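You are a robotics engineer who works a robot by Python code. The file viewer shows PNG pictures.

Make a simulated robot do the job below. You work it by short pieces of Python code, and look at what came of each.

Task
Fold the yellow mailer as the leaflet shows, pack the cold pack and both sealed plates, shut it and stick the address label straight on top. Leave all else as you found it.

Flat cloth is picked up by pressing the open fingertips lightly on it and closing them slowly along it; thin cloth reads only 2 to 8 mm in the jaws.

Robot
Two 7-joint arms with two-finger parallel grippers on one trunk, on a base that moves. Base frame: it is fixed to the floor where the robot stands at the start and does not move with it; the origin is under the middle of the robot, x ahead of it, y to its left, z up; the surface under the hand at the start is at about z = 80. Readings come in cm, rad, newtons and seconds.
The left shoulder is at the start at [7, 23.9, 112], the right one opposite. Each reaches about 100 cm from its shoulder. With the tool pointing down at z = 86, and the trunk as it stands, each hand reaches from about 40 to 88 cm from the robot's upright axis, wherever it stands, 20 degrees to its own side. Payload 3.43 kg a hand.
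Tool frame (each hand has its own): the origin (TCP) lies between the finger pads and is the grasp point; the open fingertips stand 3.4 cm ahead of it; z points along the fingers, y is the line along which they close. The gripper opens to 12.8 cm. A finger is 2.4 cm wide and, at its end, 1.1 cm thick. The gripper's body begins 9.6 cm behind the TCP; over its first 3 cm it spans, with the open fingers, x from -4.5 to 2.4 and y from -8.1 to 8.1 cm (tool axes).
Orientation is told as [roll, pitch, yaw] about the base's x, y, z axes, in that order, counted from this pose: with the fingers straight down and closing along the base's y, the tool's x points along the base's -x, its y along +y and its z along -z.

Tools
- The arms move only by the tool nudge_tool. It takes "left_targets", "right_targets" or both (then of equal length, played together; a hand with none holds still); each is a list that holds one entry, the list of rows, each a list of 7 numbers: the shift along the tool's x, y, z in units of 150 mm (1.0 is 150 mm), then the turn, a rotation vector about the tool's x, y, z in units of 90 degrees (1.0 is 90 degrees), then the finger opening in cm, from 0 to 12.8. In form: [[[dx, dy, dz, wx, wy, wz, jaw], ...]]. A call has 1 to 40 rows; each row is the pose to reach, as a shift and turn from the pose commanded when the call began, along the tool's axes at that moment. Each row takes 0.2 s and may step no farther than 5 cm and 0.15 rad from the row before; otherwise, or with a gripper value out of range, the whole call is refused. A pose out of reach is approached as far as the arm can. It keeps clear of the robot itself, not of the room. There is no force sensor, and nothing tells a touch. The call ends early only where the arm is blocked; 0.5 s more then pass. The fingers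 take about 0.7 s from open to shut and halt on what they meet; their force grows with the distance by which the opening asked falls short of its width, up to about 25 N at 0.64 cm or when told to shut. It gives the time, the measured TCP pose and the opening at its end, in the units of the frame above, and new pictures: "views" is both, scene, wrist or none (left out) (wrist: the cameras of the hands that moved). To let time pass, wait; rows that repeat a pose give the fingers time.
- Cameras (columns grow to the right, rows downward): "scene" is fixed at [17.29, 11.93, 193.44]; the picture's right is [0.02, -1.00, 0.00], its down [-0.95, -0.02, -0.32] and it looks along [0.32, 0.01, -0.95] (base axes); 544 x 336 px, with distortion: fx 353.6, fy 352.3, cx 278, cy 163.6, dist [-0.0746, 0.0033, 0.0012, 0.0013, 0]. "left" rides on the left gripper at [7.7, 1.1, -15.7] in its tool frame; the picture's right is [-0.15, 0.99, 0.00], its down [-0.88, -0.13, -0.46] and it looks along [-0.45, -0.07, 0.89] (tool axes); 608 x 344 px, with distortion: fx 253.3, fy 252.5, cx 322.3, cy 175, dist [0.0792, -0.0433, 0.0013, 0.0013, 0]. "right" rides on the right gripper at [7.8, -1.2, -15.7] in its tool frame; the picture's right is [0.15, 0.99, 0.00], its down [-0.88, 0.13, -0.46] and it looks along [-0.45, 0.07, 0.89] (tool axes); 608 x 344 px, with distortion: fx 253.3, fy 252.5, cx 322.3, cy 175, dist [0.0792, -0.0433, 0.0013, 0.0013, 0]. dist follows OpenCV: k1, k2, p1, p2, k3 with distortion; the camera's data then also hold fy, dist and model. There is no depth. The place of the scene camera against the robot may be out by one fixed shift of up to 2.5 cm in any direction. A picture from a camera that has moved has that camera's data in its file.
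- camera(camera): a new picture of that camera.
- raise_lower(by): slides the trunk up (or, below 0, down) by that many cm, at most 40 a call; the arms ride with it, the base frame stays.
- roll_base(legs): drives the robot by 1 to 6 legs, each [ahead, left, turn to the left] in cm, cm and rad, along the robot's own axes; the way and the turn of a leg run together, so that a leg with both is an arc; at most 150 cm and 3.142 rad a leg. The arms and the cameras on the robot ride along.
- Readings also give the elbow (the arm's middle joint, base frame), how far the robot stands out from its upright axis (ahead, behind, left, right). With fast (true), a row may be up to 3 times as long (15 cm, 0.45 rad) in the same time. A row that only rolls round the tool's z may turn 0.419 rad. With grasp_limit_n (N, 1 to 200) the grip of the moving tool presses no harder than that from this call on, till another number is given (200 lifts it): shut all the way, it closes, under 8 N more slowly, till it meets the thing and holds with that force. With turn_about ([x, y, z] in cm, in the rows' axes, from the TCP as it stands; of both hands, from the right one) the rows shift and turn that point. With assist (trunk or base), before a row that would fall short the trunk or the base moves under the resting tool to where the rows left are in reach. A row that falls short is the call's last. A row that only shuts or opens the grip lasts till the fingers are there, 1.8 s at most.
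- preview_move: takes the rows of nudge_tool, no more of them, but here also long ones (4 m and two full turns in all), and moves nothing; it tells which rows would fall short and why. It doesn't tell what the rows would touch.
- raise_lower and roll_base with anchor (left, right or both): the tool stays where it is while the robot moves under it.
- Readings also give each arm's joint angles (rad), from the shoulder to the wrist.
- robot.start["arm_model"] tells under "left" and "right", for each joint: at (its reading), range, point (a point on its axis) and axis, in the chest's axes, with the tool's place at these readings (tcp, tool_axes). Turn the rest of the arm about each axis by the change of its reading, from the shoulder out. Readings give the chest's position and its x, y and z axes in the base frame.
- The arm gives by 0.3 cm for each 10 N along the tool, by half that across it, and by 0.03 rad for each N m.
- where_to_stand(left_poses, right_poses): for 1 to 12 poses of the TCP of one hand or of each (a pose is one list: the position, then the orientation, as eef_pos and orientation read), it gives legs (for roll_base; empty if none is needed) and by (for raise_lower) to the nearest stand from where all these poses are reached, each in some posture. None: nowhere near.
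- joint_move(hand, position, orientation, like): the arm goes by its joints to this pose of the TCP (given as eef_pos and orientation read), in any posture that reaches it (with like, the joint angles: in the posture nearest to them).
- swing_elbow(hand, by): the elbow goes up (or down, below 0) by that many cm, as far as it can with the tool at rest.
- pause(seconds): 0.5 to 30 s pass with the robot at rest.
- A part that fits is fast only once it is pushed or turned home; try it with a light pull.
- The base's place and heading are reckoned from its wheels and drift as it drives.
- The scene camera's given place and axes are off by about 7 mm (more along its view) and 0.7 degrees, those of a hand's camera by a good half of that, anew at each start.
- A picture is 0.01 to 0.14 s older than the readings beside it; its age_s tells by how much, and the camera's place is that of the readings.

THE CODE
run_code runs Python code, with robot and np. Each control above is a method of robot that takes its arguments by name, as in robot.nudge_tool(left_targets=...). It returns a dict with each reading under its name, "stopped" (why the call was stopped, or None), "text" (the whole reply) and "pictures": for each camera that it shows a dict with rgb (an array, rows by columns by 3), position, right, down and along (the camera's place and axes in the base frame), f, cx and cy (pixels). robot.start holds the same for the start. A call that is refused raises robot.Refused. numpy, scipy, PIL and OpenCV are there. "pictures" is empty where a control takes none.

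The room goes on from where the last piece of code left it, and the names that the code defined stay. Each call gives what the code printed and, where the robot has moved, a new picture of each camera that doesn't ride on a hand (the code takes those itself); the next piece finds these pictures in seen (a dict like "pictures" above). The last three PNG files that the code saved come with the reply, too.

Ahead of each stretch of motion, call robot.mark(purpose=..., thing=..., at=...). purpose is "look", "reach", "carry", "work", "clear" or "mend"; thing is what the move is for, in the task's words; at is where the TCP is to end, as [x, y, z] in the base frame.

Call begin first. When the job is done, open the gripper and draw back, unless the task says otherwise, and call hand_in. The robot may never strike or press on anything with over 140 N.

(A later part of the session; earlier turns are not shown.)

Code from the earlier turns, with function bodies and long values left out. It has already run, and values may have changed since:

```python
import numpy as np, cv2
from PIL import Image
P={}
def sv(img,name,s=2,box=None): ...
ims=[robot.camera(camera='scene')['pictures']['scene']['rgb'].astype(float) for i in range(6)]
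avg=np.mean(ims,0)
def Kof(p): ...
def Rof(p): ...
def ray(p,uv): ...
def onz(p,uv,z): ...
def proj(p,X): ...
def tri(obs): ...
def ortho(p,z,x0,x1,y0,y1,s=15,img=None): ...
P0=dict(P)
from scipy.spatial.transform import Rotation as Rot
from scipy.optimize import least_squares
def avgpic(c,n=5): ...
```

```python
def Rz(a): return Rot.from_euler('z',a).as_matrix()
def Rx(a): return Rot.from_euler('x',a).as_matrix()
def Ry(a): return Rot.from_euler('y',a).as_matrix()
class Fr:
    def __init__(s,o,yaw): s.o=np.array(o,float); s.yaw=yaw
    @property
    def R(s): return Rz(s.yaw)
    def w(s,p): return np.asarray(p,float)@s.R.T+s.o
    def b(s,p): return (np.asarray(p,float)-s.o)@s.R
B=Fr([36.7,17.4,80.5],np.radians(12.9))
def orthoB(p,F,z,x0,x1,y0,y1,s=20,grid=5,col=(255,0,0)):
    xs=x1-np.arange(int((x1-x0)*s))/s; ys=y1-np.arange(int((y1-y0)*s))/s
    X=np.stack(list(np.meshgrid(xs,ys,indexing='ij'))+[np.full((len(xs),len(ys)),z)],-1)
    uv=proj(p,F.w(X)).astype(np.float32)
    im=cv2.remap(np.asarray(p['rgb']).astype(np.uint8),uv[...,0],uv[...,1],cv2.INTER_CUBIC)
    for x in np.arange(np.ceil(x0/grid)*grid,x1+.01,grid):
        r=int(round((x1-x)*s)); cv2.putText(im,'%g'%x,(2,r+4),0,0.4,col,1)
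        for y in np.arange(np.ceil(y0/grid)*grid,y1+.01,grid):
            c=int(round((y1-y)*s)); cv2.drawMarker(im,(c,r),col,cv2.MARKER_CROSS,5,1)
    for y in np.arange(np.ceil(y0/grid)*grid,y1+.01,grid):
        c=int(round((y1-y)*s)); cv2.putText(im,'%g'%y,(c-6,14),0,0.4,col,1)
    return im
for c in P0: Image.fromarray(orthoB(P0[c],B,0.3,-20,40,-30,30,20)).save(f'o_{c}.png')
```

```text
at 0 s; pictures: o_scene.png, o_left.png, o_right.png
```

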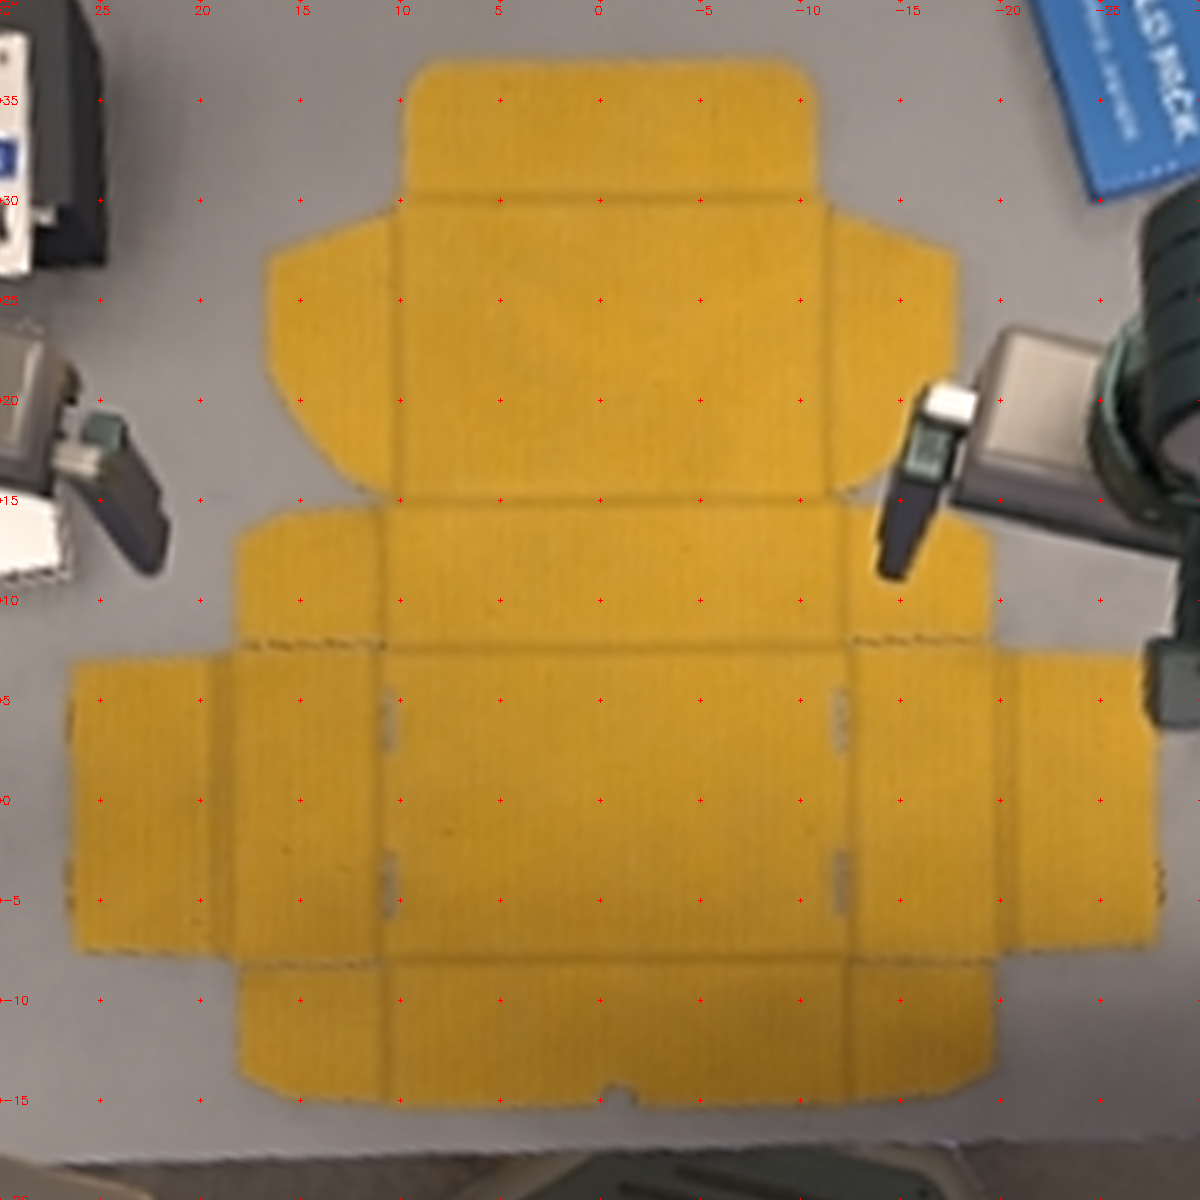

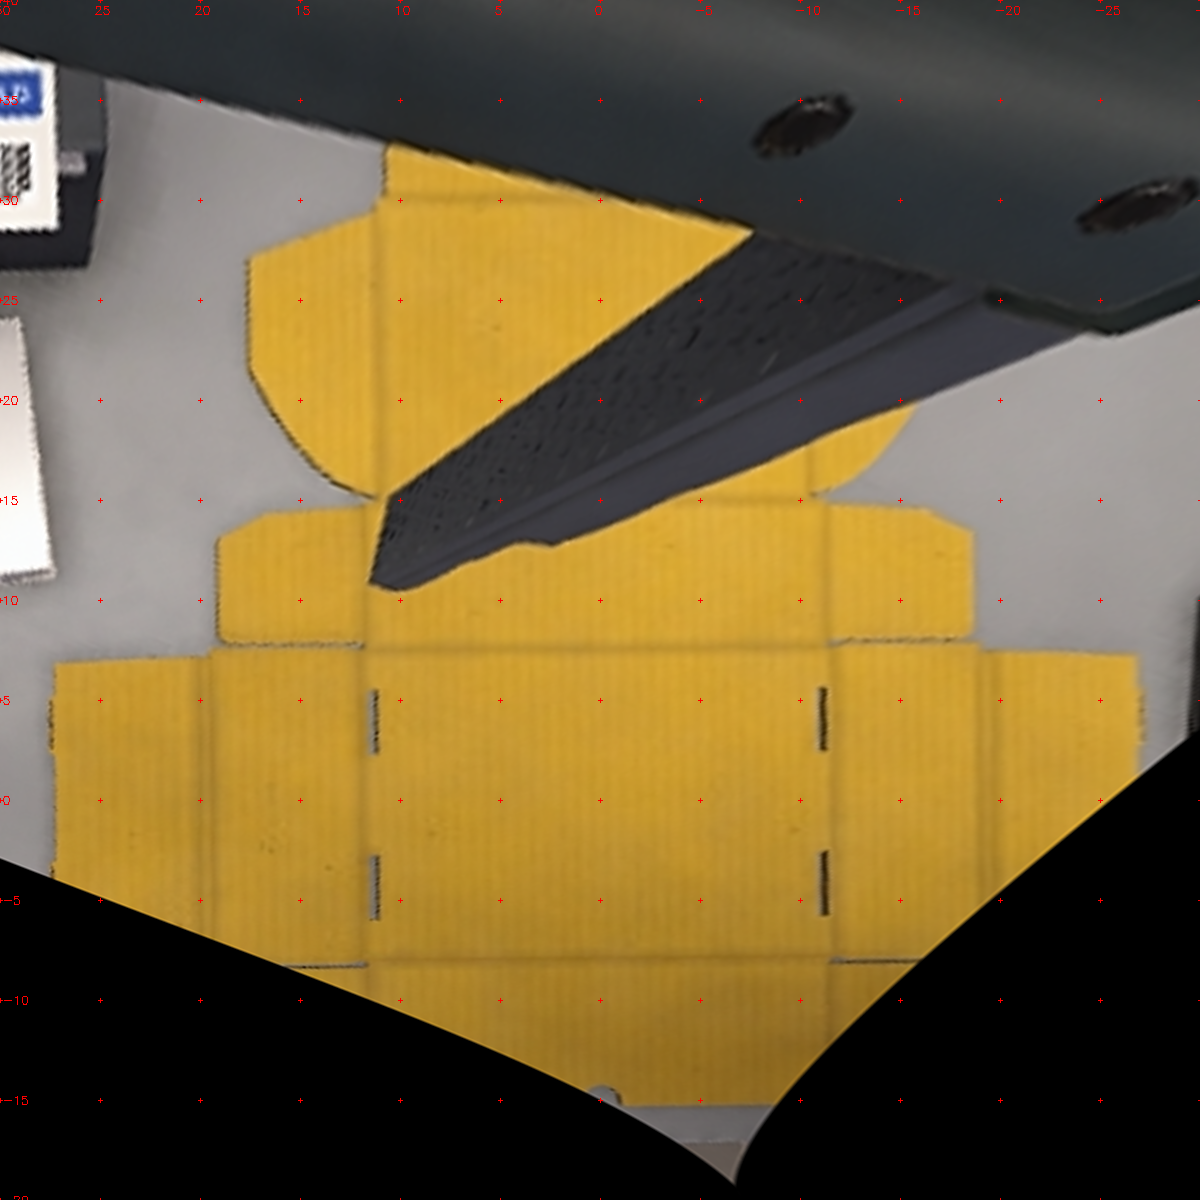

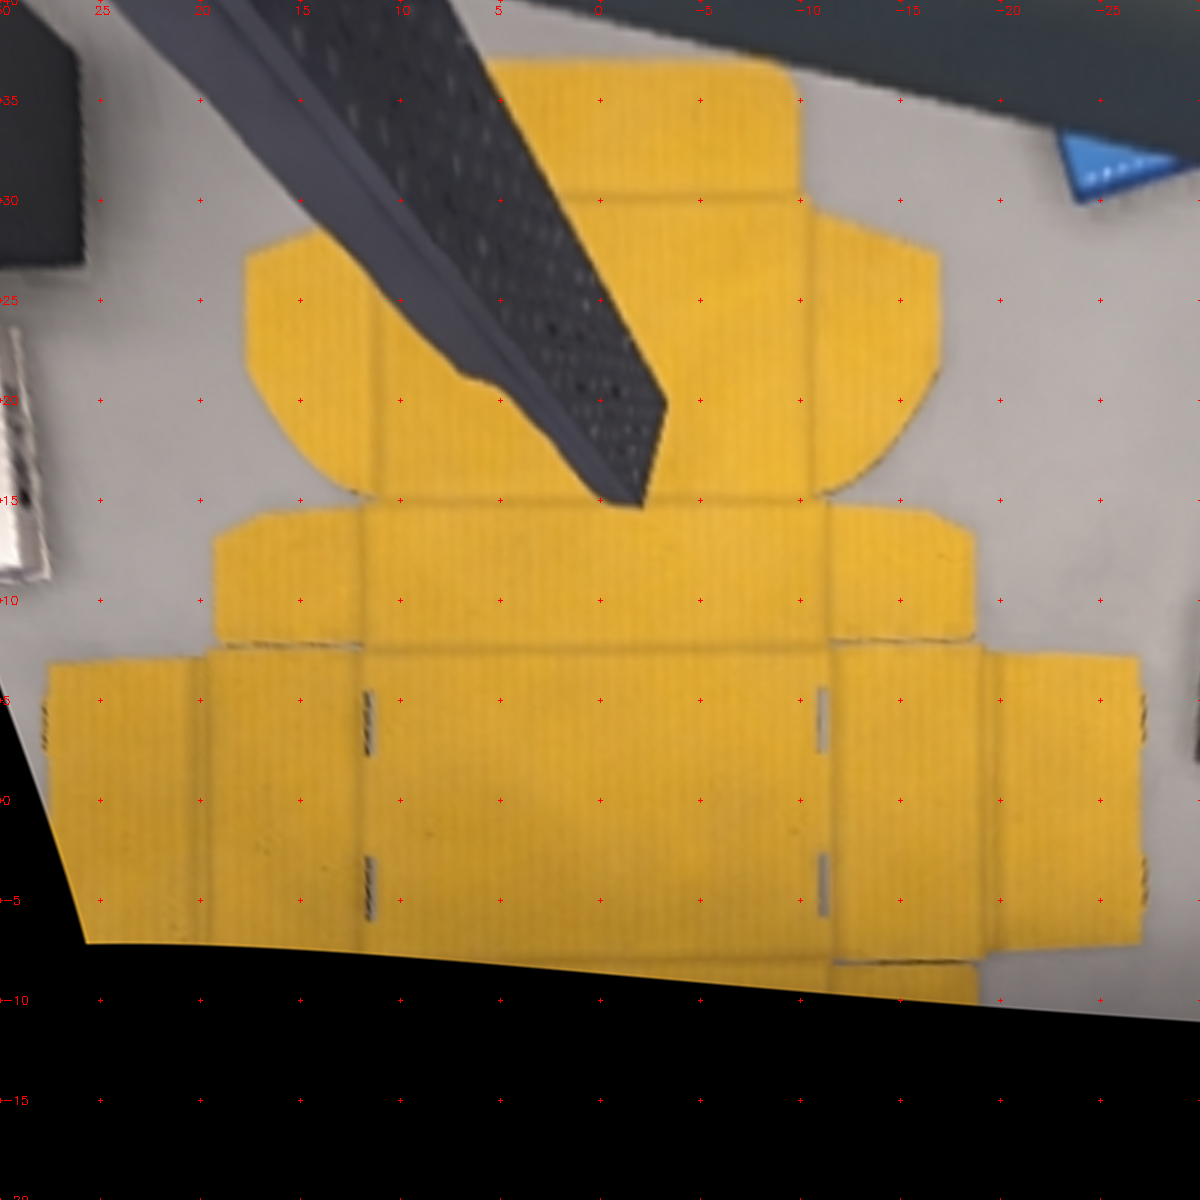

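```python
B=Fr(B.w([-0.15,0.2,0]),np.radians(13.3)); B.o[2]=80.55; print(B.o)
AM=robot.start['arm_model']
R0=np.diag([-1.,1,-1])
def eul2R(e): return Rot.from_euler('xyz',e).as_matrix()@R0
def R2eul(R): return Rot.from_matrix(R@R0.T).as_euler('xyz')
def fk(h,q):
    m=AM[h]; R=np.eye(3); t=np.zeros(3); pts=[];axs=[]
    for i in range(7):
        a=np.array(m['axis'][i]);a=a/np.linalg.norm(a);p=np.array(m['point'][i])
        pts.append(R@p+t);axs.append(R@a)
        Ri=Rot.from_rotvec(a*(q[i]-m['at'][i])).as_matrix()
        t=R@(p-Ri@p)+t; R=R@Ri
    return R@np.array(m['tcp'])+t, R@np.array(m['tool_axes']).T, np.array(pts),np.array(axs)
def ik(h,p,R,q0,it=60,wnull=0.1):
    q=np.array(q0,float); rg=np.array(AM[h]['range']); mid=rg.mean(1); half=(rg[:,1]-rg[:,0])/2
    for k in range(it):
        x,Rc,pts,axs=fk(h,q)
        e=np.r_[(p-x)/30,Rot.from_matrix(R@Rc.T).as_rotvec()]
        J=np.r_[np.cross(axs,x-pts).T/30,axs.T]
        u=(q-mid)/half
        Jp=J.T@np.linalg.inv(J@J.T+1e-3*np.eye(6))
        dq=Jp@e+(np.eye(7)-Jp@J)@(-wnull*u**7)
        n=np.abs(dq).max()
        if n>0.2: dq*=0.2/n
        q=np.clip(q+dq,rg[:,0]+0.02,rg[:,1]-0.02)
        if n<1e-3: break
    x,Rc,pts,axs=fk(h,q)
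    return q,np.linalg.norm(p-x),Rot.from_matrix(R@Rc.T).magnitude(),pts
d2r=np.radians
def TR(yaw=0,lx=0,ly=0):
    # tool rotation in box frame: yaw about Z (deg), then the hand (body) leans toward +X by lx and toward +Y by ly
    return Rx(d2r(-ly))@Ry(d2r(lx))@Rz(d2r(yaw))@R0
def testpath(h,poses,D=52,dz=0,q0=None,side=0):
    q=np.array(AM[h]['at'] if q0 is None else q0); off=np.array([D-0.5,side,80.55-112.03-dz])
    x,R,_,_=fk(h,q)
    for name,tip,Rt in poses:
        p=np.array(tip)-Rt[:,2]*3.4+off
        rv=Rot.from_matrix(Rt@R.T).as_rotvec(); n=int(max(np.linalg.norm(p-x)/5,np.linalg.norm(rv)/0.2))+1
        for k in range(1,n+1):
            q,e1,e2,pts=ik(h,x+(p-x)*k/n,Rot.from_rotvec(rv*k/n).as_matrix()@R,q,it=8 if k<n else 40)
        x,R=p,Rt
        print(h,name,'err %.1f %.2f'%(e1,e2),np.round(q,2),'elbow',np.round(pts[3]-off))
for dz in (0,12):
    print('dz',dz)
    testpath('right',[('front',(-9,-5,0),TR(90,-4)),('frontup',(2,-5,4),TR(90,-4)),('lid',(31,-3,0),TR(90,4)),('lidup',(15,-3,30),TR(90,20)),('side',(0,-21,0),TR(0,0,-4)),('sideup',(0,-8,10),TR(0,0,-40))],dz=dz)
    testpath('right',[('front',(-9,-5,0),TR(-90,-4)),('lid',(31,-3,0),TR(-90,4))],dz=dz)
    testpath('left',[('hold',(3,7,0),TR(-90,0,25)),('hold',(-3,5,0),TR(0,-25,15)),('side',(0,21,0),TR(0,0,4))],dz=dz)
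```

```text
[36.5091358  17.56146472 80.55      ]
dz 0
right front err 0.0 0.00 [ 1.71  0.37 -1.88  2.27 -1.7   1.32 -2.81] elbow [ -4. -37.  36.]
right frontup err 0.0 0.19 [ 1.71  0.4  -1.77  1.95 -1.57  1.39 -2.98] elbow [ -5. -38.  37.]
right lid err 3.4 1.29 [ 1.51 -0.11 -1.6   0.33 -1.52  1.54 -2.98] elbow [ -3. -16.  29.]
right lidup err 5.6 1.21 [ 1.86 -0.15 -1.36  0.21 -1.32  1.99 -2.98] elbow [ -5. -15.  44.]
right side err 0.0 0.00 [ 1.53  0.83 -1.66  2.08 -1.62  1.42 -1.89] elbow [-14. -54.  30.]
right sideup err 0.0 0.00 [ 1.43  0.89 -1.41  2.09 -1.34  1.02 -2.02] elbow [-15. -55.  28.]
right front err 0.0 0.00 [ 1.68  0.38 -1.84  2.27 -1.71  1.35  0.32] elbow [ -4. -37.  35.]
right lid err 3.5 0.03 [ 1.51 -0.24 -1.72  0.07 -1.41  1.55 -1.27] elbow [ -4. -11.  29.]
left hold err 4.0 0.08 [-1.13  2.55  0.8   1.96  1.98 -0.53 -0.52] elbow [-11.  46.  45.]
left hold err 9.7 0.22 [-1.13  2.55  0.9   2.46  0.74 -1.04  2.4 ] elbow [-11.  46.  46.]
left side err 0.0 0.00 [-1.07  2.51  0.72  2.08  1.75 -0.86  1.2 ] elbow [-12.  47.  47.]
dz 12
right front err 0.0 0.00 [ 1.57  0.31 -2.1   2.17 -1.96  1.17 -2.75] elbow [ -3. -34.  42.]
right frontup err 0.0 0.12 [ 1.72  0.29 -2.13  1.9  -1.68  1.04 -2.98] elbow [ -3. -34.  48.]
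right lid err 4.9 1.31 [ 1.37 -0.12 -1.7   0.3  -1.47  1.38 -2.98] elbow [ -4. -16.  35.]
right lidup err 1.8 0.92 [ 1.65  0.03 -1.32  0.75 -1.41  1.99 -2.98] elbow [ -2. -22.  48.]
right side err 0.0 0.00 [ 1.26  0.81 -1.63  1.99 -1.86  1.34 -1.93] elbow [-14. -53.  33.]
right sideup err 0.0 0.00 [ 1.16  0.86 -1.4   2.03 -1.53  0.94 -2.11] elbow [-17. -55.  32.]
right front err 0.0 0.00 [ 1.38  0.38 -1.88  2.17 -2.    1.38  0.29] elbow [ -5. -37.  35.]
right lid err 5.0 0.03 [ 1.35 -0.24 -1.65  0.05 -1.53  1.4  -1.28] elbow [ -5. -11.  34.]
left hold err 14.9 0.26 [-1.13  2.55  0.64  1.91  1.81 -0.28 -0.45] elbow [-11.  46.  57.]
left hold err 21.9 0.42 [-1.13  2.55  0.71  2.42  0.36 -1.1   2.62] elbow [-11.  46.  57.]
left side err 7.6 0.14 [-1.13  2.55  0.57  2.    1.52 -0.63  1.35] elbow [-11.  46.  57.]
at 0 s; pictures: none, as the robot has not moved
```

```python
th=B.yaw; tgt=B.w([-47,0,0])[:2]-np.array([-0.04,0.09])
V=np.array([[np.sin(th)/th,-(1-np.cos(th))/th],[(1-np.cos(th))/th,np.sin(th)/th]])
al=np.linalg.solve(V,tgt); print(tgt,al)
robot.mark(purpose='reach',thing='yellow mailer',at=[float(v) for v in B.w([-3,1,30.6])])
r=robot.roll_base(legs=[[float(al[0]),float(al[1]),float(th)]])
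print(r['text']); last=r
P1={c:avgpic(c) for c in ['scene','left','right']}
print({k:v for k,v in P1['scene'].items() if k!='rgb'})
sv(P1['scene']['rgb'],'s.png',3); sv(P1['left']['rgb'],'l.png',2); sv(P1['right']['rgb'],'r.png',2)
```

```text
[-9.19027122  6.65912707] [-8.37607935  7.69586188]
time: 1.9
left_eef_pos: [18.82, 59.99, 101.84]
left_orientation: [-0.003, 0.001, 0.238]
left_opening: 12.82
left_joint angles: [-0.124, 1.868, 0.335, 2.208, 1.927, -1.553, 0.705]
left_elbow: [-13.03, 72.46, 124.85]
right_eef_pos: [33.75, 17.95, 111.05]
right_orientation: [-0.002, 0.003, 0.238]
right_opening: 12.79
right_joint angles: [1.735, 0.195, -1.098, 1.916, -1.223, 1.977, -1.309]
right_elbow: [45.29, -10.27, 120.2]
trunk travel left (down, up): [-60.0, 34.0]
robot x, y, heading: [-9.04, 6.55, 0.238]
stands out: [56.5, 29.9, 73.2, 36.7]
chest position: [-8.73, 7.08, 111.92]
chest axes: [[0.9719, 0.2356, -0.0036], [-0.2356, 0.9719, -0.0012], [0.0033, 0.002, 1.0]]
{'position': array([ 17.3 ,  11.94, 193.44]), 'right': array([ 0.0231, -0.9997,  0.    ]), 'down': array([-0.946 , -0.0218, -0.3233]), 'along': array([ 0.3232,  0.0075, -0.9463]), 'f': 353.6, 'cx': 278.0, 'cy': 163.6, 'fy': 352.3, 'dist': array([-0.0746,  0.0033,  0.0012,  0.0013,  0.    ]), 'model': 'radial', 'age_s': 0.037}
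at 2 s; pictures: scene, s.png, l.png, r.png
```

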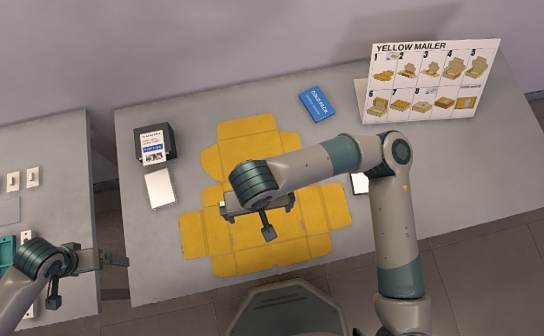

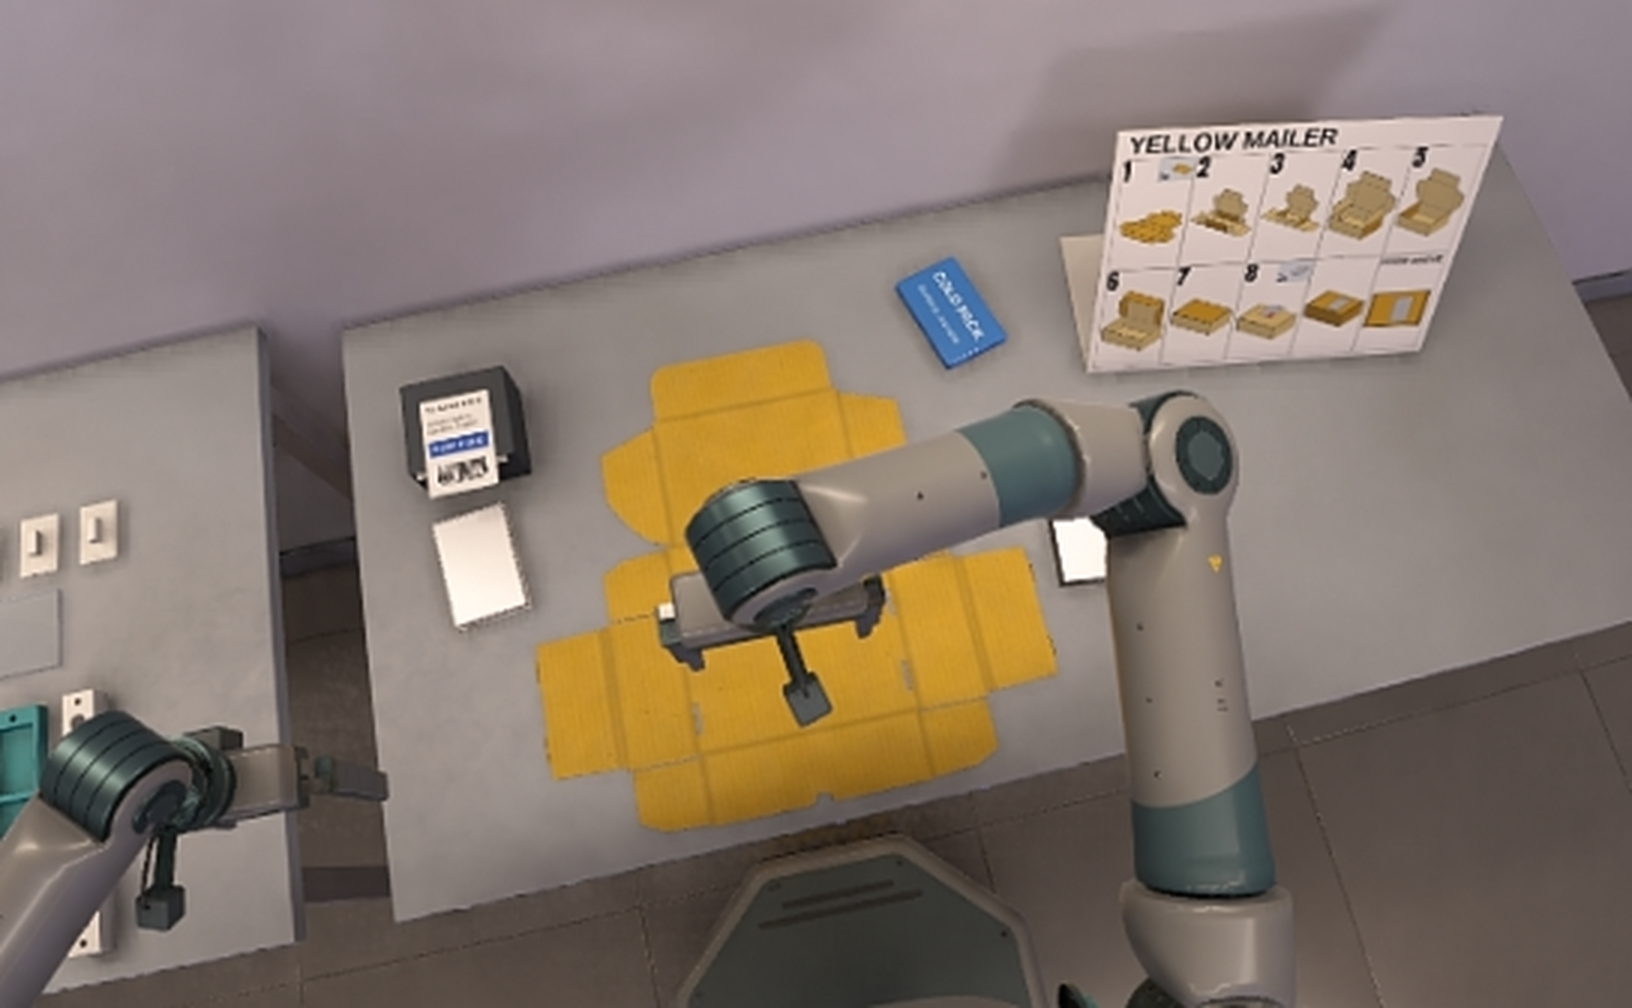

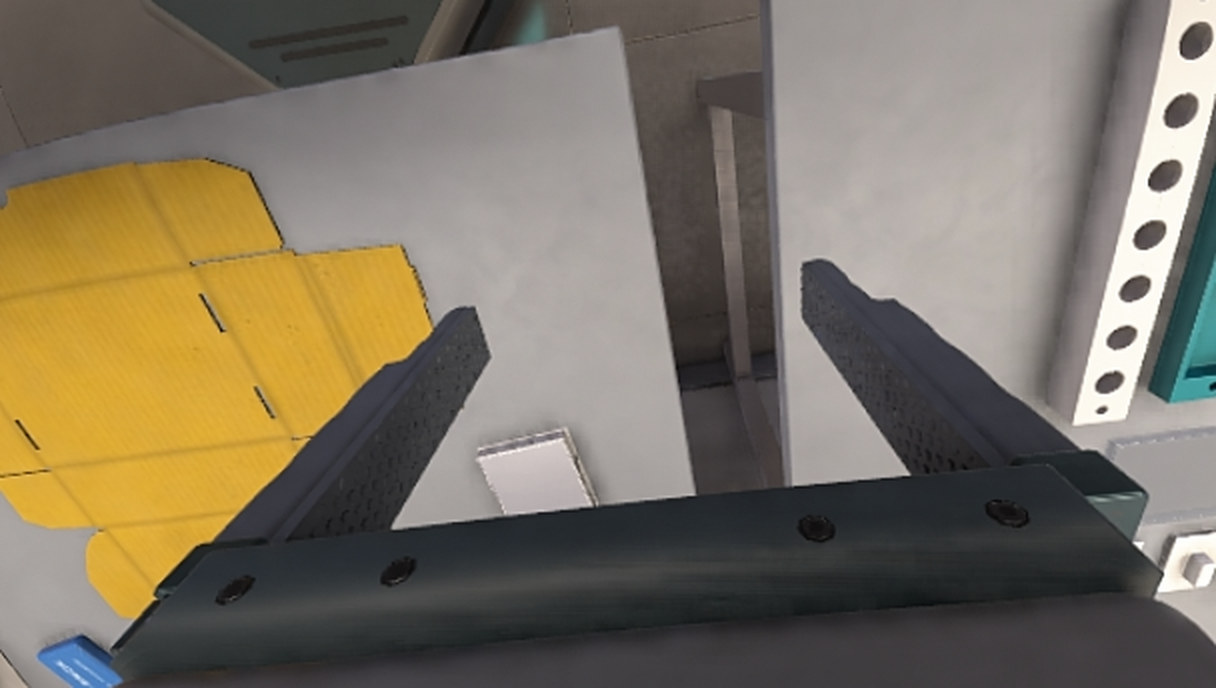

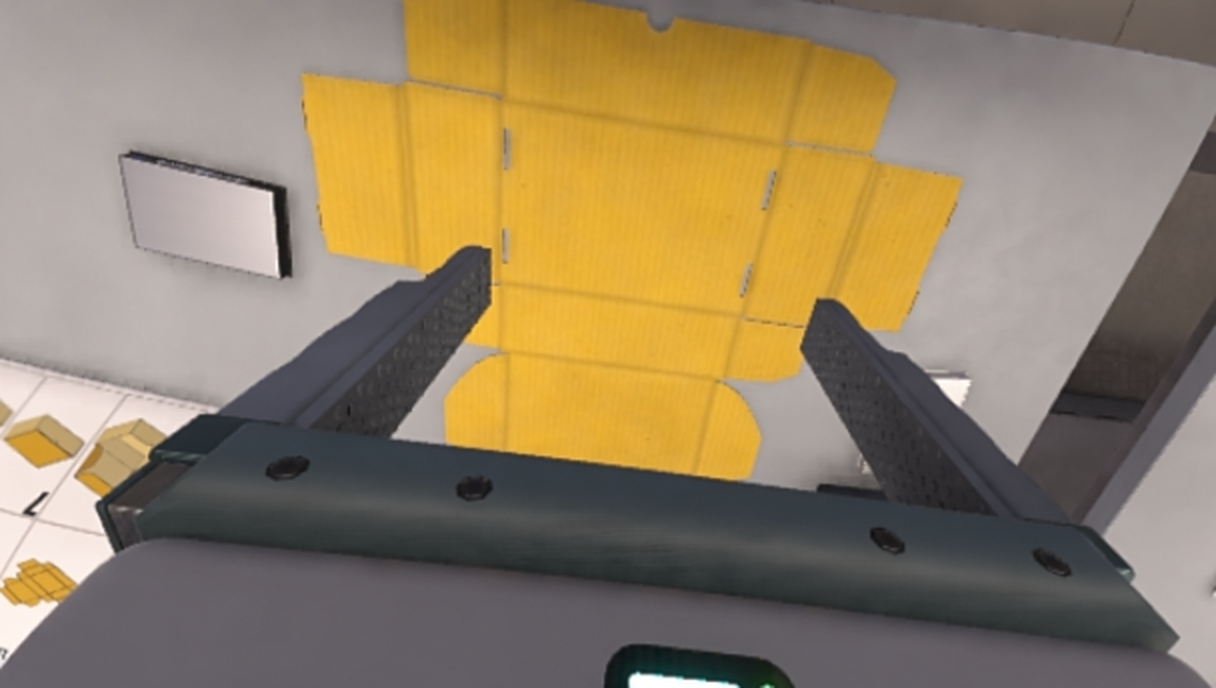

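```python
p=avgpic('scene',12)
src=np.float32([[372.3,43.3],[500.8,38.6],[473.3,117],[362.5,124]]); dst=np.float32([[0,0],[1500,0],[1500,950],[0,950]])
Image.fromarray(cv2.warpPerspective(p['rgb'],cv2.getPerspectiveTransform(src,dst),(1500,950),flags=cv2.INTER_LANCZOS4)).save('leaf.png')
# blank model (flat coordinates, mid-plane z=TH/2)
TH=0.28
HD,HW,HH=7.72,11.75,7.38
def mir(poly): return [(x,-y) for x,y in poly]
def mirx(poly): return [(-x,y) for x,y in poly]
earB=[(7.95,11.55),(7.95,18.9),(13.3,18.9),(14.5,16.7),(14.8,11.55)]
PAN={'base':(None,None,None,[(-HD,-HW),(HD,-HW),(HD,HW),(-HD,HW)]),
 'front':('base',(-HD,0),(0,1),[(-HD,-11.55),(-15.1,-11.55),(-15.1,-0.9),(-14.2,0),(-15.1,0.9),(-15.1,11.55),(-HD,11.55)]),
 'back':('base',(HD,0),(0,-1),[(HD,-11.55),(15.1,-11.55),(15.1,11.55),(HD,11.55)]),
 'lid':('back',(15.1,0),(0,-1),[(15.1,-10.9),(30.2,-10.9),(30.2,10.9),(15.1,10.9)]),
 'tuck':('lid',(30.2,0),(0,-1),[(30.2,-10.35),(35.4,-10.3),(36.6,-9.7),(37.15,-8.4),(37.15,8.4),(36.6,9.7),(35.4,10.3),(30.2,10.35)])}
for sn,sg in (('L',1),('R',-1)):
    m=(lambda q:q) if sg>0 else mir
    PAN['fear'+sn]=('front',(0,11.55*sg),(sg,0),m(mirx(earB)))
    PAN['bear'+sn]=('back',(0,11.55*sg),(sg,0),m(earB))
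    PAN['dust'+sn]=('lid',(0,10.9*sg),(sg,0),m([(15.3,10.9),(15.7,12.3),(17,14),(19,15.6),(21.8,17.25),(27.4,17.25),(29.7,10.9)]))
    PAN['side'+sn]=('base',(0,HW*sg),(sg,0),m([(-7.85,HW),(-7.85,19.3),(7.85,19.3),(7.85,HW)]))
    PAN['spine'+sn]=('side'+sn,(0,19.3*sg),(sg,0),m([(-7.45,19.3),(-7.45,19.95),(7.45,19.95),(7.45,19.3)]))
    PAN['inner'+sn]=('spine'+sn,(0,19.95*sg),(sg,0),m([(-7.45,19.95),(-7.15,27.1),(7.15,27.1),(7.45,19.95)]))
def panT(n,A):
    par,o,ax,_=PAN[n]
    if par is None: return np.eye(3),np.zeros(3)
    R,t=panT(par,A); o=np.array([o[0],o[1],TH/2]); Ri=Rot.from_rotvec(np.array([ax[0],ax[1],0.])*d2r(A.get(n,0))).as_matrix()
    return R@Ri, R@(o-Ri@o)+t
def pp(n,xy,A,z=TH/2):
    R,t=panT(n,A); xy=np.atleast_2d(np.array(xy,float)); 
    o=np.c_[xy,np.full(len(xy),z)]@R.T+t
    return o if len(o)>1 else o[0]
SLOT=[[(sx*2.5,sy*11.2),(sx*5.7,sy*11.2)] for sx in (1,-1) for sy in (1,-1)]
def drawline(im,p,pts,s,col,closed=False,off=(0,0)):
    pts=np.array(pts); 
    if closed: pts=np.r_[pts,pts[:1]]
    for a,b in zip(pts[:-1],pts[1:]):
        uv=proj(p,a+(b-a)*np.linspace(0,1,8)[:,None])
        if (uv<-900).any(): continue
        uv=((uv-np.array(off)+0.5)*s-0.5)
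        cv2.polylines(im,[np.round(uv*16).astype(np.int32)],False,col,1,cv2.LINE_AA,4)
def overlay(p,A,name=None,s=2.5,box=None,F=None,only=None,extra=None):
    F=F or B
    rgb=p['rgb']; off=(0,0)
    if box: rgb=rgb[box[1]:box[3],box[0]:box[2]]; off=box[:2]
    im=cv2.resize(rgb,None,fx=s,fy=s,interpolation=cv2.INTER_CUBIC)
    for n in (only if only is not None else PAN):
        drawline(im,p,F.w(pp(n,PAN[n][3],A)),s,(255,0,0),True,off)
    if only is None or 'base' in only:
        for sl in SLOT: drawline(im,p,F.w(pp('base',sl,A)),s,(0,0,255),False,off)
    for e in (extra or []): drawline(im,p,F.w(e),s,(0,255,0),False,off)
    if name: Image.fromarray(im).save(name)
    return im
A={}
overlay(P1['right'],A,'r.png',3,(40,0,520,260)); overlay(P1['left'],A,'l.png',3,(0,40,330,330))
```

```text
at 2 s; pictures: leaf.png, r.png, l.png
```

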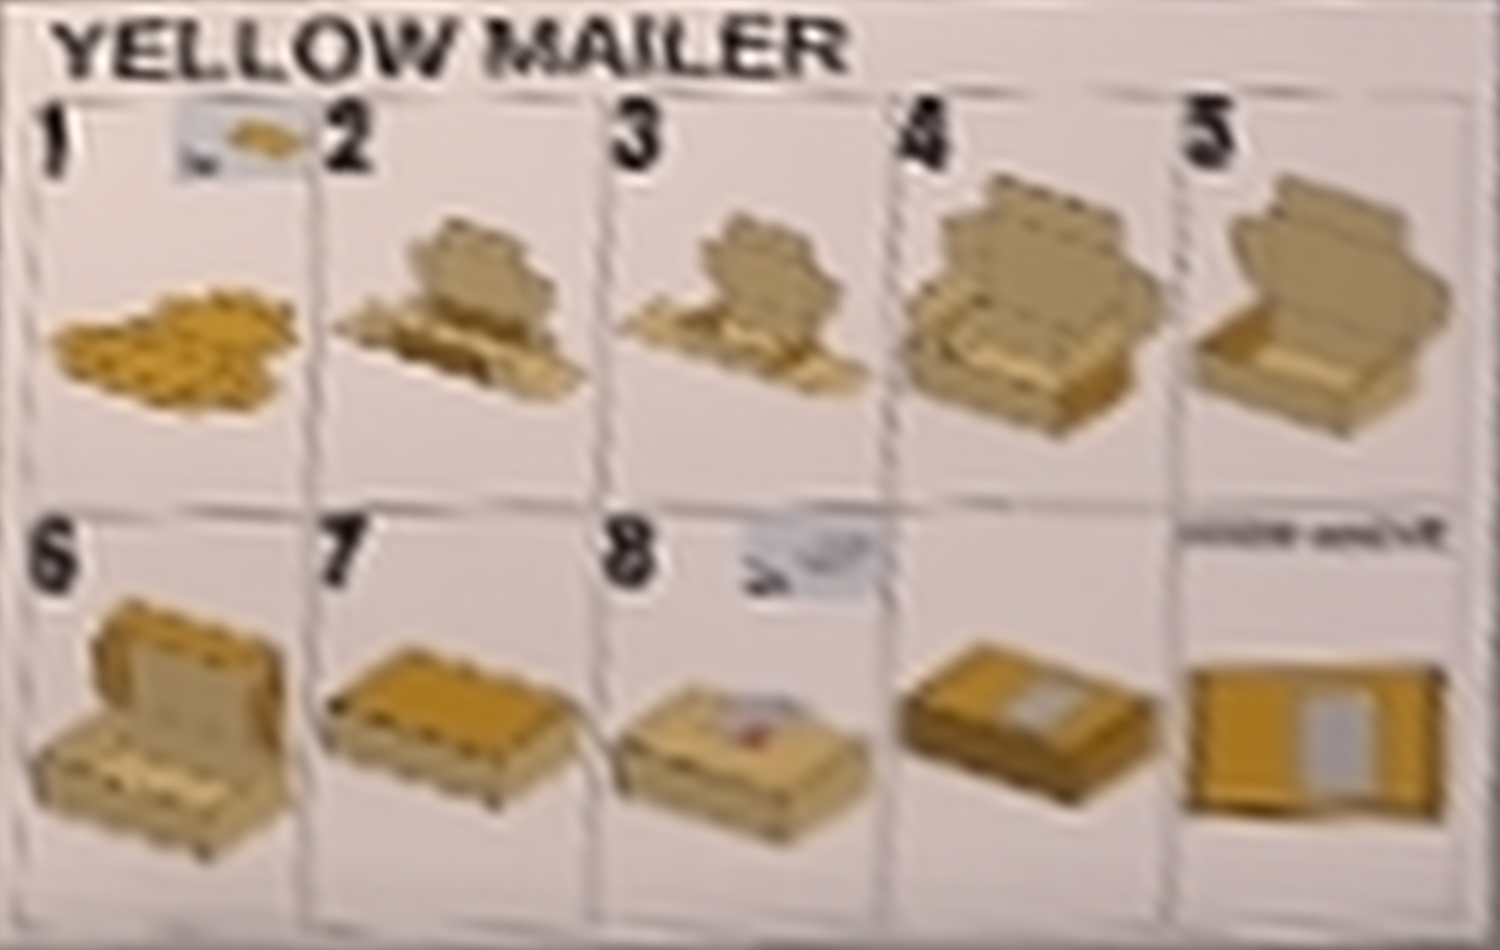

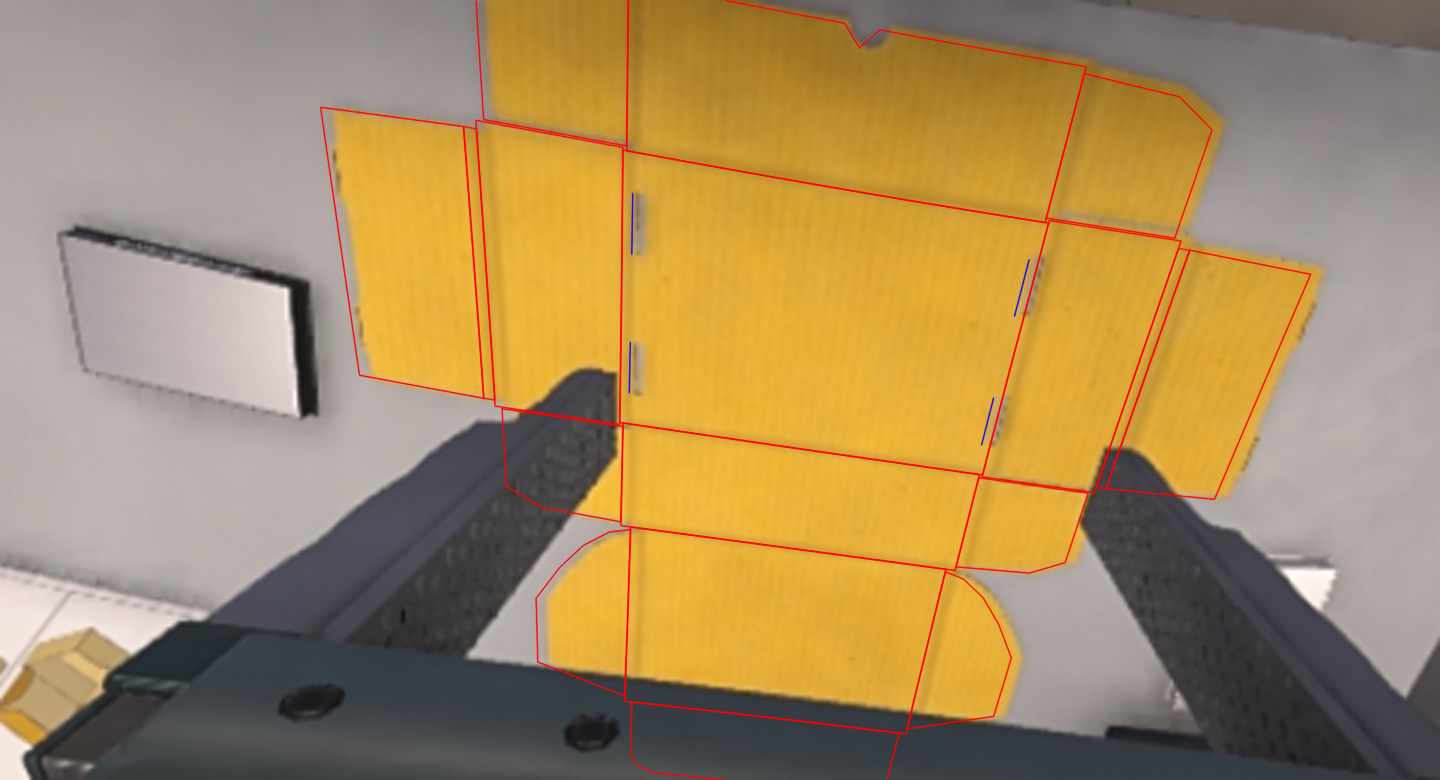

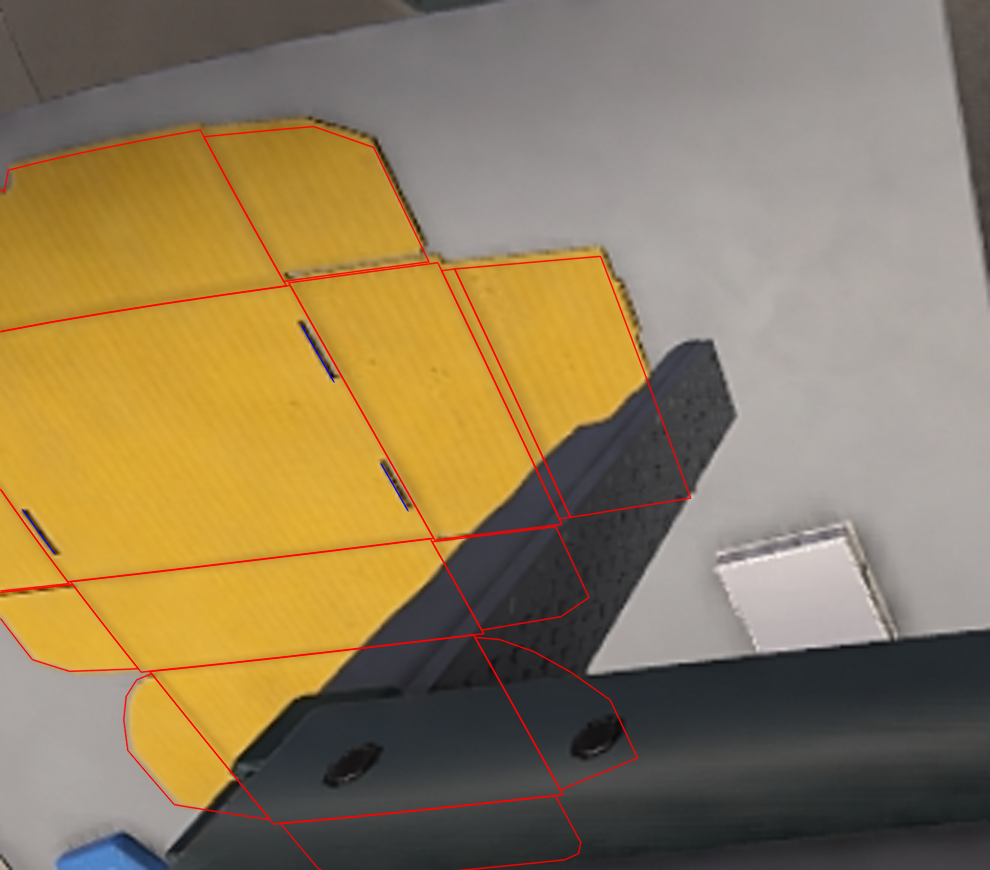

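```python
def pose(r,h): return np.array(r[h+'_eef_pos'],float),eul2R(r[h+'_orientation'])
r=robot.camera(camera='right'); print(r.keys())
for h in ('left','right'):
    x,R=pose(last,h); p=P1[h]
    print(h,(p['position']-x)@R,np.round(Rof(p)@R,4).tolist())
    x0,Ra=pose(robot.start,h); p0=P0[h]
    print(h,(p0['position']-x0)@Ra,np.round(Rof(p0)@Ra,4).tolist())
    c=np.array([[1.2,-6.4,3.4],[-1.2,-6.4,3.4],[1.2,6.4,3.4],[-1.2,6.4,3.4]])
    print(np.round(proj(p,c@R.T+x),1).tolist())
for i in range(4):
    r=robot.camera(camera='right'); print(r.get('right_eef_pos'),r.get('right_orientation'),r['pictures']['right']['position'])
```

```text
dict_keys(['stopped', 'text', 'taken', 'pictures'])
left [  7.62241584   1.0883755  -15.66572103] [[-0.1447, 0.9895, 0.0002], [-0.8815, -0.1288, -0.4543], [-0.4495, -0.0659, 0.8909]]
left [  7.90684441   1.03226318 -15.73209599] [[-0.1483, 0.9889, -0.0019], [-0.8807, -0.133, -0.4547], [-0.4499, -0.0657, 0.8906]]
[[241.2, 149.6], [249.5, 176.0], [403.5, 126.9], [403.4, 155.6]]
right [  7.7651281   -1.00925786 -15.6547879 ] [[0.1476, 0.989, -0.003], [-0.8803, 0.13, -0.4562], [-0.4508, 0.07, 0.8899]]
right [  7.83557609  -1.32671069 -15.56826214] [[0.147, 0.9891, -0.0018], [-0.8814, 0.1301, -0.4541], [-0.4489, 0.0683, 0.891]]
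[[239.2, 127.9], [239.3, 156.5], [401.1, 150.7], [392.8, 176.9]]
None None [ 26.48  15.18 126.73]
None None [ 26.48  15.18 126.73]
None None [ 26.48  15.18 126.73]
None None [ 26.48  15.18 126.73]
at 2 s; pictures: none, as the robot has not moved
```

```python
print([P0[h]['position'][2] for h in ('left','right')],[P1[h]['position'][2] for h in ('left','right')])
MT={'left':np.array([7.72,1.13,-15.7]),'right':np.array([7.77,-1.16,-15.68])}
MR={}
for h in ('left','right'):
    Ms=[Rof(P1[h])@pose(last,h)[1],Rof(P0[h])@pose(robot.start,h)[1]]
    M=np.mean(Ms,0); M[0,2]=0; u,s,v=np.linalg.svd(M); MR[h]=u@v
def toolfromcam(p,h):
    p=p.get('raw',p); R=Rof(p).T@MR[h]; return np.array(p['position'])-R@MT[h],R
CAL={c:np.zeros(6) for c in ('left','right','scene')}
def calp(p,c,cal=None):
    raw=p.get('raw',p); e=CAL[c] if cal is None else cal
    R=Rof(raw); Rn=Rot.from_rotvec(e[:3]).as_matrix()@R
    q=dict(p); q['raw']=raw; q['position']=np.array(raw['position'])+R.T@e[3:]; q['right'],q['down'],q['along']=Rn
    return q
from scipy.ndimage import map_coordinates
def findedge(p,P3,N3,w=6):
    # P3 point on edge, N3 outward unit normal (3D); returns subpixel boundary between card and grey ground
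    a=proj(p,P3); b=proj(p,P3+0.3*N3)
    if (a<3).any() or a[0]>p['rgb'].shape[1]-4 or a[1]>p['rgb'].shape[0]-4: return None
    T=np.cross(N3,[0,0,1.]); t=proj(p,P3+0.3*T)-a; t/=np.linalg.norm(t); n=np.array([-t[1],t[0]])
    if n@(b-a)<0: n=-n
    s=np.arange(-w,w+.01,0.25); prof=0
    for k in (-1,0,1):
        uv=a+s[:,None]*n+k*t
        prof=prof+np.stack([map_coordinates(p['rgb'][...,c].astype(float),[uv[:,1],uv[:,0]],order=1,mode='nearest') for c in range(3)],1)/3
    out=prof[-4:].mean(0); ins=prof[:3].mean(0)
    if ins[0]-ins[2]<80 or abs(out[0]-out[2])>25 or out.mean()<95 or out.mean()>200: return None
    d=(out[2]-prof[:,2])/(out[2]-ins[2])
    idx=np.where(d>0.5)[0][-1]
    if idx>=len(s)-1: return None
    return a+n*(s[idx]+0.25*(d[idx]-0.5)/(d[idx]-d[idx+1])),n
# outline segments for +Y half: (name,p0,p1,outward normal)
SEG=[('fe',(-15.1,2),(-15.1,10.5),(-1,0)),('ee',(-12.8,18.9),(-9,18.9),(0,1)),('ee',(12.8,18.9),(9,18.9),(0,1)),
 ('is',(-7.4,21),(-7.19,26.2),(-1,0)),('is',(7.4,21),(7.19,26.2),(1,0)),('ie',(-2,27.1),(2,27.1),(0,1)),
 ('et',(-14.75,12.5),(-14.55,16),(-1,0)),('de',(22.5,17.25),(26.7,17.25),(0,1)),('df',(27.65,16.55),(29.3,12),(0.94,0.34)),
 ('ts',(31.3,10.35),(34.8,10.3),(0,1)),('te',(37.15,0.5),(37.15,7.5),(1,0))]
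SN=sorted(set(s[0] for s in SEG))
def collect(p,F):
    O=[]
    for nm,a,b,n in SEG:
        for sg in (1,-1):
            for t in np.linspace(0,1,5):
                q=np.array(a)*(1-t)+np.array(b)*t; q=np.array([q[0],q[1]*sg,TH]); N=np.array([n[0],n[1]*sg,0.])
                if (F.b(p['position'])-q)@N>0: q[2]=0
                e=findedge(p,F.w(q),F.R@N)
                if e: O.append((SN.index(nm),q,N,e[0],e[1]))
    return [np.array(v) for v in zip(*O)]
TIPS={'left':[(237.1,153.1),(244.9,177.1),(400.9,131.1),(400.9,158.5)],'right':[(245.1,123.9),(245.1,151.1),(407.9,148.7),(399.5,172.5)]}
VIEWS=[('left',P0['left'],0),('right',P0['right'],0),('left',P1['left'],1),('right',P1['right'],1),('scene',P0['scene'],1),('scene',P1['scene'],1)]
FB=[Fr(B.o,B.yaw),Fr(B.o,B.yaw)]
def bundle(zprior=None):
    global FB,SOFF
    OB=[collect(calp(p,c),FB[e]) for c,p,e in VIEWS]; print([len(o[0]) for o in OB])
    cs=['left','right','scene']
    def unpack(v):
        return {c:v[6*i:6*i+6] for i,c in enumerate(cs)},[Fr([v[18],v[19],v[24]],v[20]),Fr([v[21],v[22],v[24]],v[23])],v[25],v[26:]
    def res(v,show=False):
        cal,F,hw,so=unpack(v); out=[]
        for (c,p,e),(si,q,N,uv,n) in zip(VIEWS,OB):
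            rr=((proj(calp(p,c,cal[c]),F[e].w(q+N*so[si][:,None]))-uv)*n).sum(1); out+=list(rr/0.5)
            if show: print(c,e,'rms %.2f'%rr.std())
        for h in ('left','right'):
            x,R=toolfromcam(P1[h],h); c=np.array([[hw,-6.4,3.4],[-hw,-6.4,3.4],[hw,6.4,3.4],[-hw,6.4,3.4]])
            rr=(proj(calp(P1[h],h,cal[h]),c@R.T+x)-TIPS[h]).ravel(); out+=list(rr/0.5)
            if show: print(h,'tips',np.round(rr,1))
            out+=list(cal[h][:3]/d2r(0.3))+list(cal[h][3:]/0.3)
        out+=list(cal['scene'][:3]/d2r(0.6))+list(cal['scene'][3:]/1.5)
        out+=[(v[18]-v[21])/0.3,(v[19]-v[22])/0.3,(v[20]-v[23])/0.005,(hw-1.15)/0.1]+list(so/0.2)
        if zprior: out+=[(v[24]-zprior)/0.02]
        return np.array(out)
    v=np.r_[CAL['left'],CAL['right'],CAL['scene'],FB[0].o[:2],FB[0].yaw,FB[1].o[:2],FB[1].yaw,FB[1].o[2],1.15,np.zeros(len(SN))]
    s=least_squares(res,v,loss='soft_l1',x_scale='jac'); res(s.x,True)
    cal,FB,hw,so=unpack(s.x); CAL.update(cal); SOFF=dict(zip(SN,np.round(so,2)))
    for c in cs: print(c,np.round(np.degrees(cal[c][:3]),2),np.round(cal[c][3:],2))
    for F in FB: print(np.round(F.o,2),round(np.degrees(F.yaw),2))
    print(hw,SOFF)
bundle();bundle()
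```

```text
[np.float64(117.58), np.float64(126.74)] [np.float64(117.51), np.float64(126.73)]
[41, 60, 28, 57, 102, 95]
left 0 rms 0.36
right 0 rms 0.20
left 1 rms 0.46
right 1 rms 0.27
scene 1 rms 0.21
scene 1 rms 0.24
left tips [ 0.1 -0.2  0.2  0.4  0.1 -0.  -0.1 -0.8]
right tips [ 0.1  0.1 -0.3 -0.3 -0.1  0.  -0.1  0.8]
left [ 0.13 -0.17  0.39] [ 0.19 -0.21  0.29]
right [0.1  0.14 0.6 ] [-0.23  0.3   0.2 ]
scene [0.11 0.44 1.01] [-0.43 -0.63 -0.96]
[36.87 17.31 79.75] 13.76
[36.95 17.77 79.75] 14.3
1.1098595626584893 {'de': np.float64(0.28), 'df': np.float64(0.5), 'ee': np.float64(0.31), 'et': np.float64(0.32), 'fe': np.float64(0.24), 'ie': np.float64(0.45), 'is': np.float64(0.15), 'te': np.float64(0.5), 'ts': np.float64(0.15)}
[42, 63, 29, 58, 102, 95]
left 0 rms 0.36
right 0 rms 0.23
left 1 rms 0.43
right 1 rms 0.20
scene 1 rms 0.12
scene 1 rms 0.15
left tips [ 0.1 -0.2  0.2  0.4  0.1 -0.  -0.1 -0.7]
right tips [ 0.1  0.1 -0.3 -0.3 -0.1  0.1 -0.1  0.9]
left [ 0.09 -0.18  0.4 ] [ 0.19 -0.2   0.29]
right [0.08 0.15 0.62] [-0.22  0.3   0.2 ]
scene [0.01 0.07 1.08] [-1.29 -0.41 -0.94]
[36.85 17.3  79.74] 13.79
[36.96 17.8  79.74] 14.3
1.110281120928356 {'de': np.float64(0.28), 'df': np.float64(0.5), 'ee': np.float64(0.31), 'et': np.float64(0.36), 'fe': np.float64(0.26), 'ie': np.float64(0.43), 'is': np.float64(0.18), 'te': np.float64(0.49), 'ts': np.float64(0.19)}
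at 2 s; pictures: none, as the robot has not moved
```

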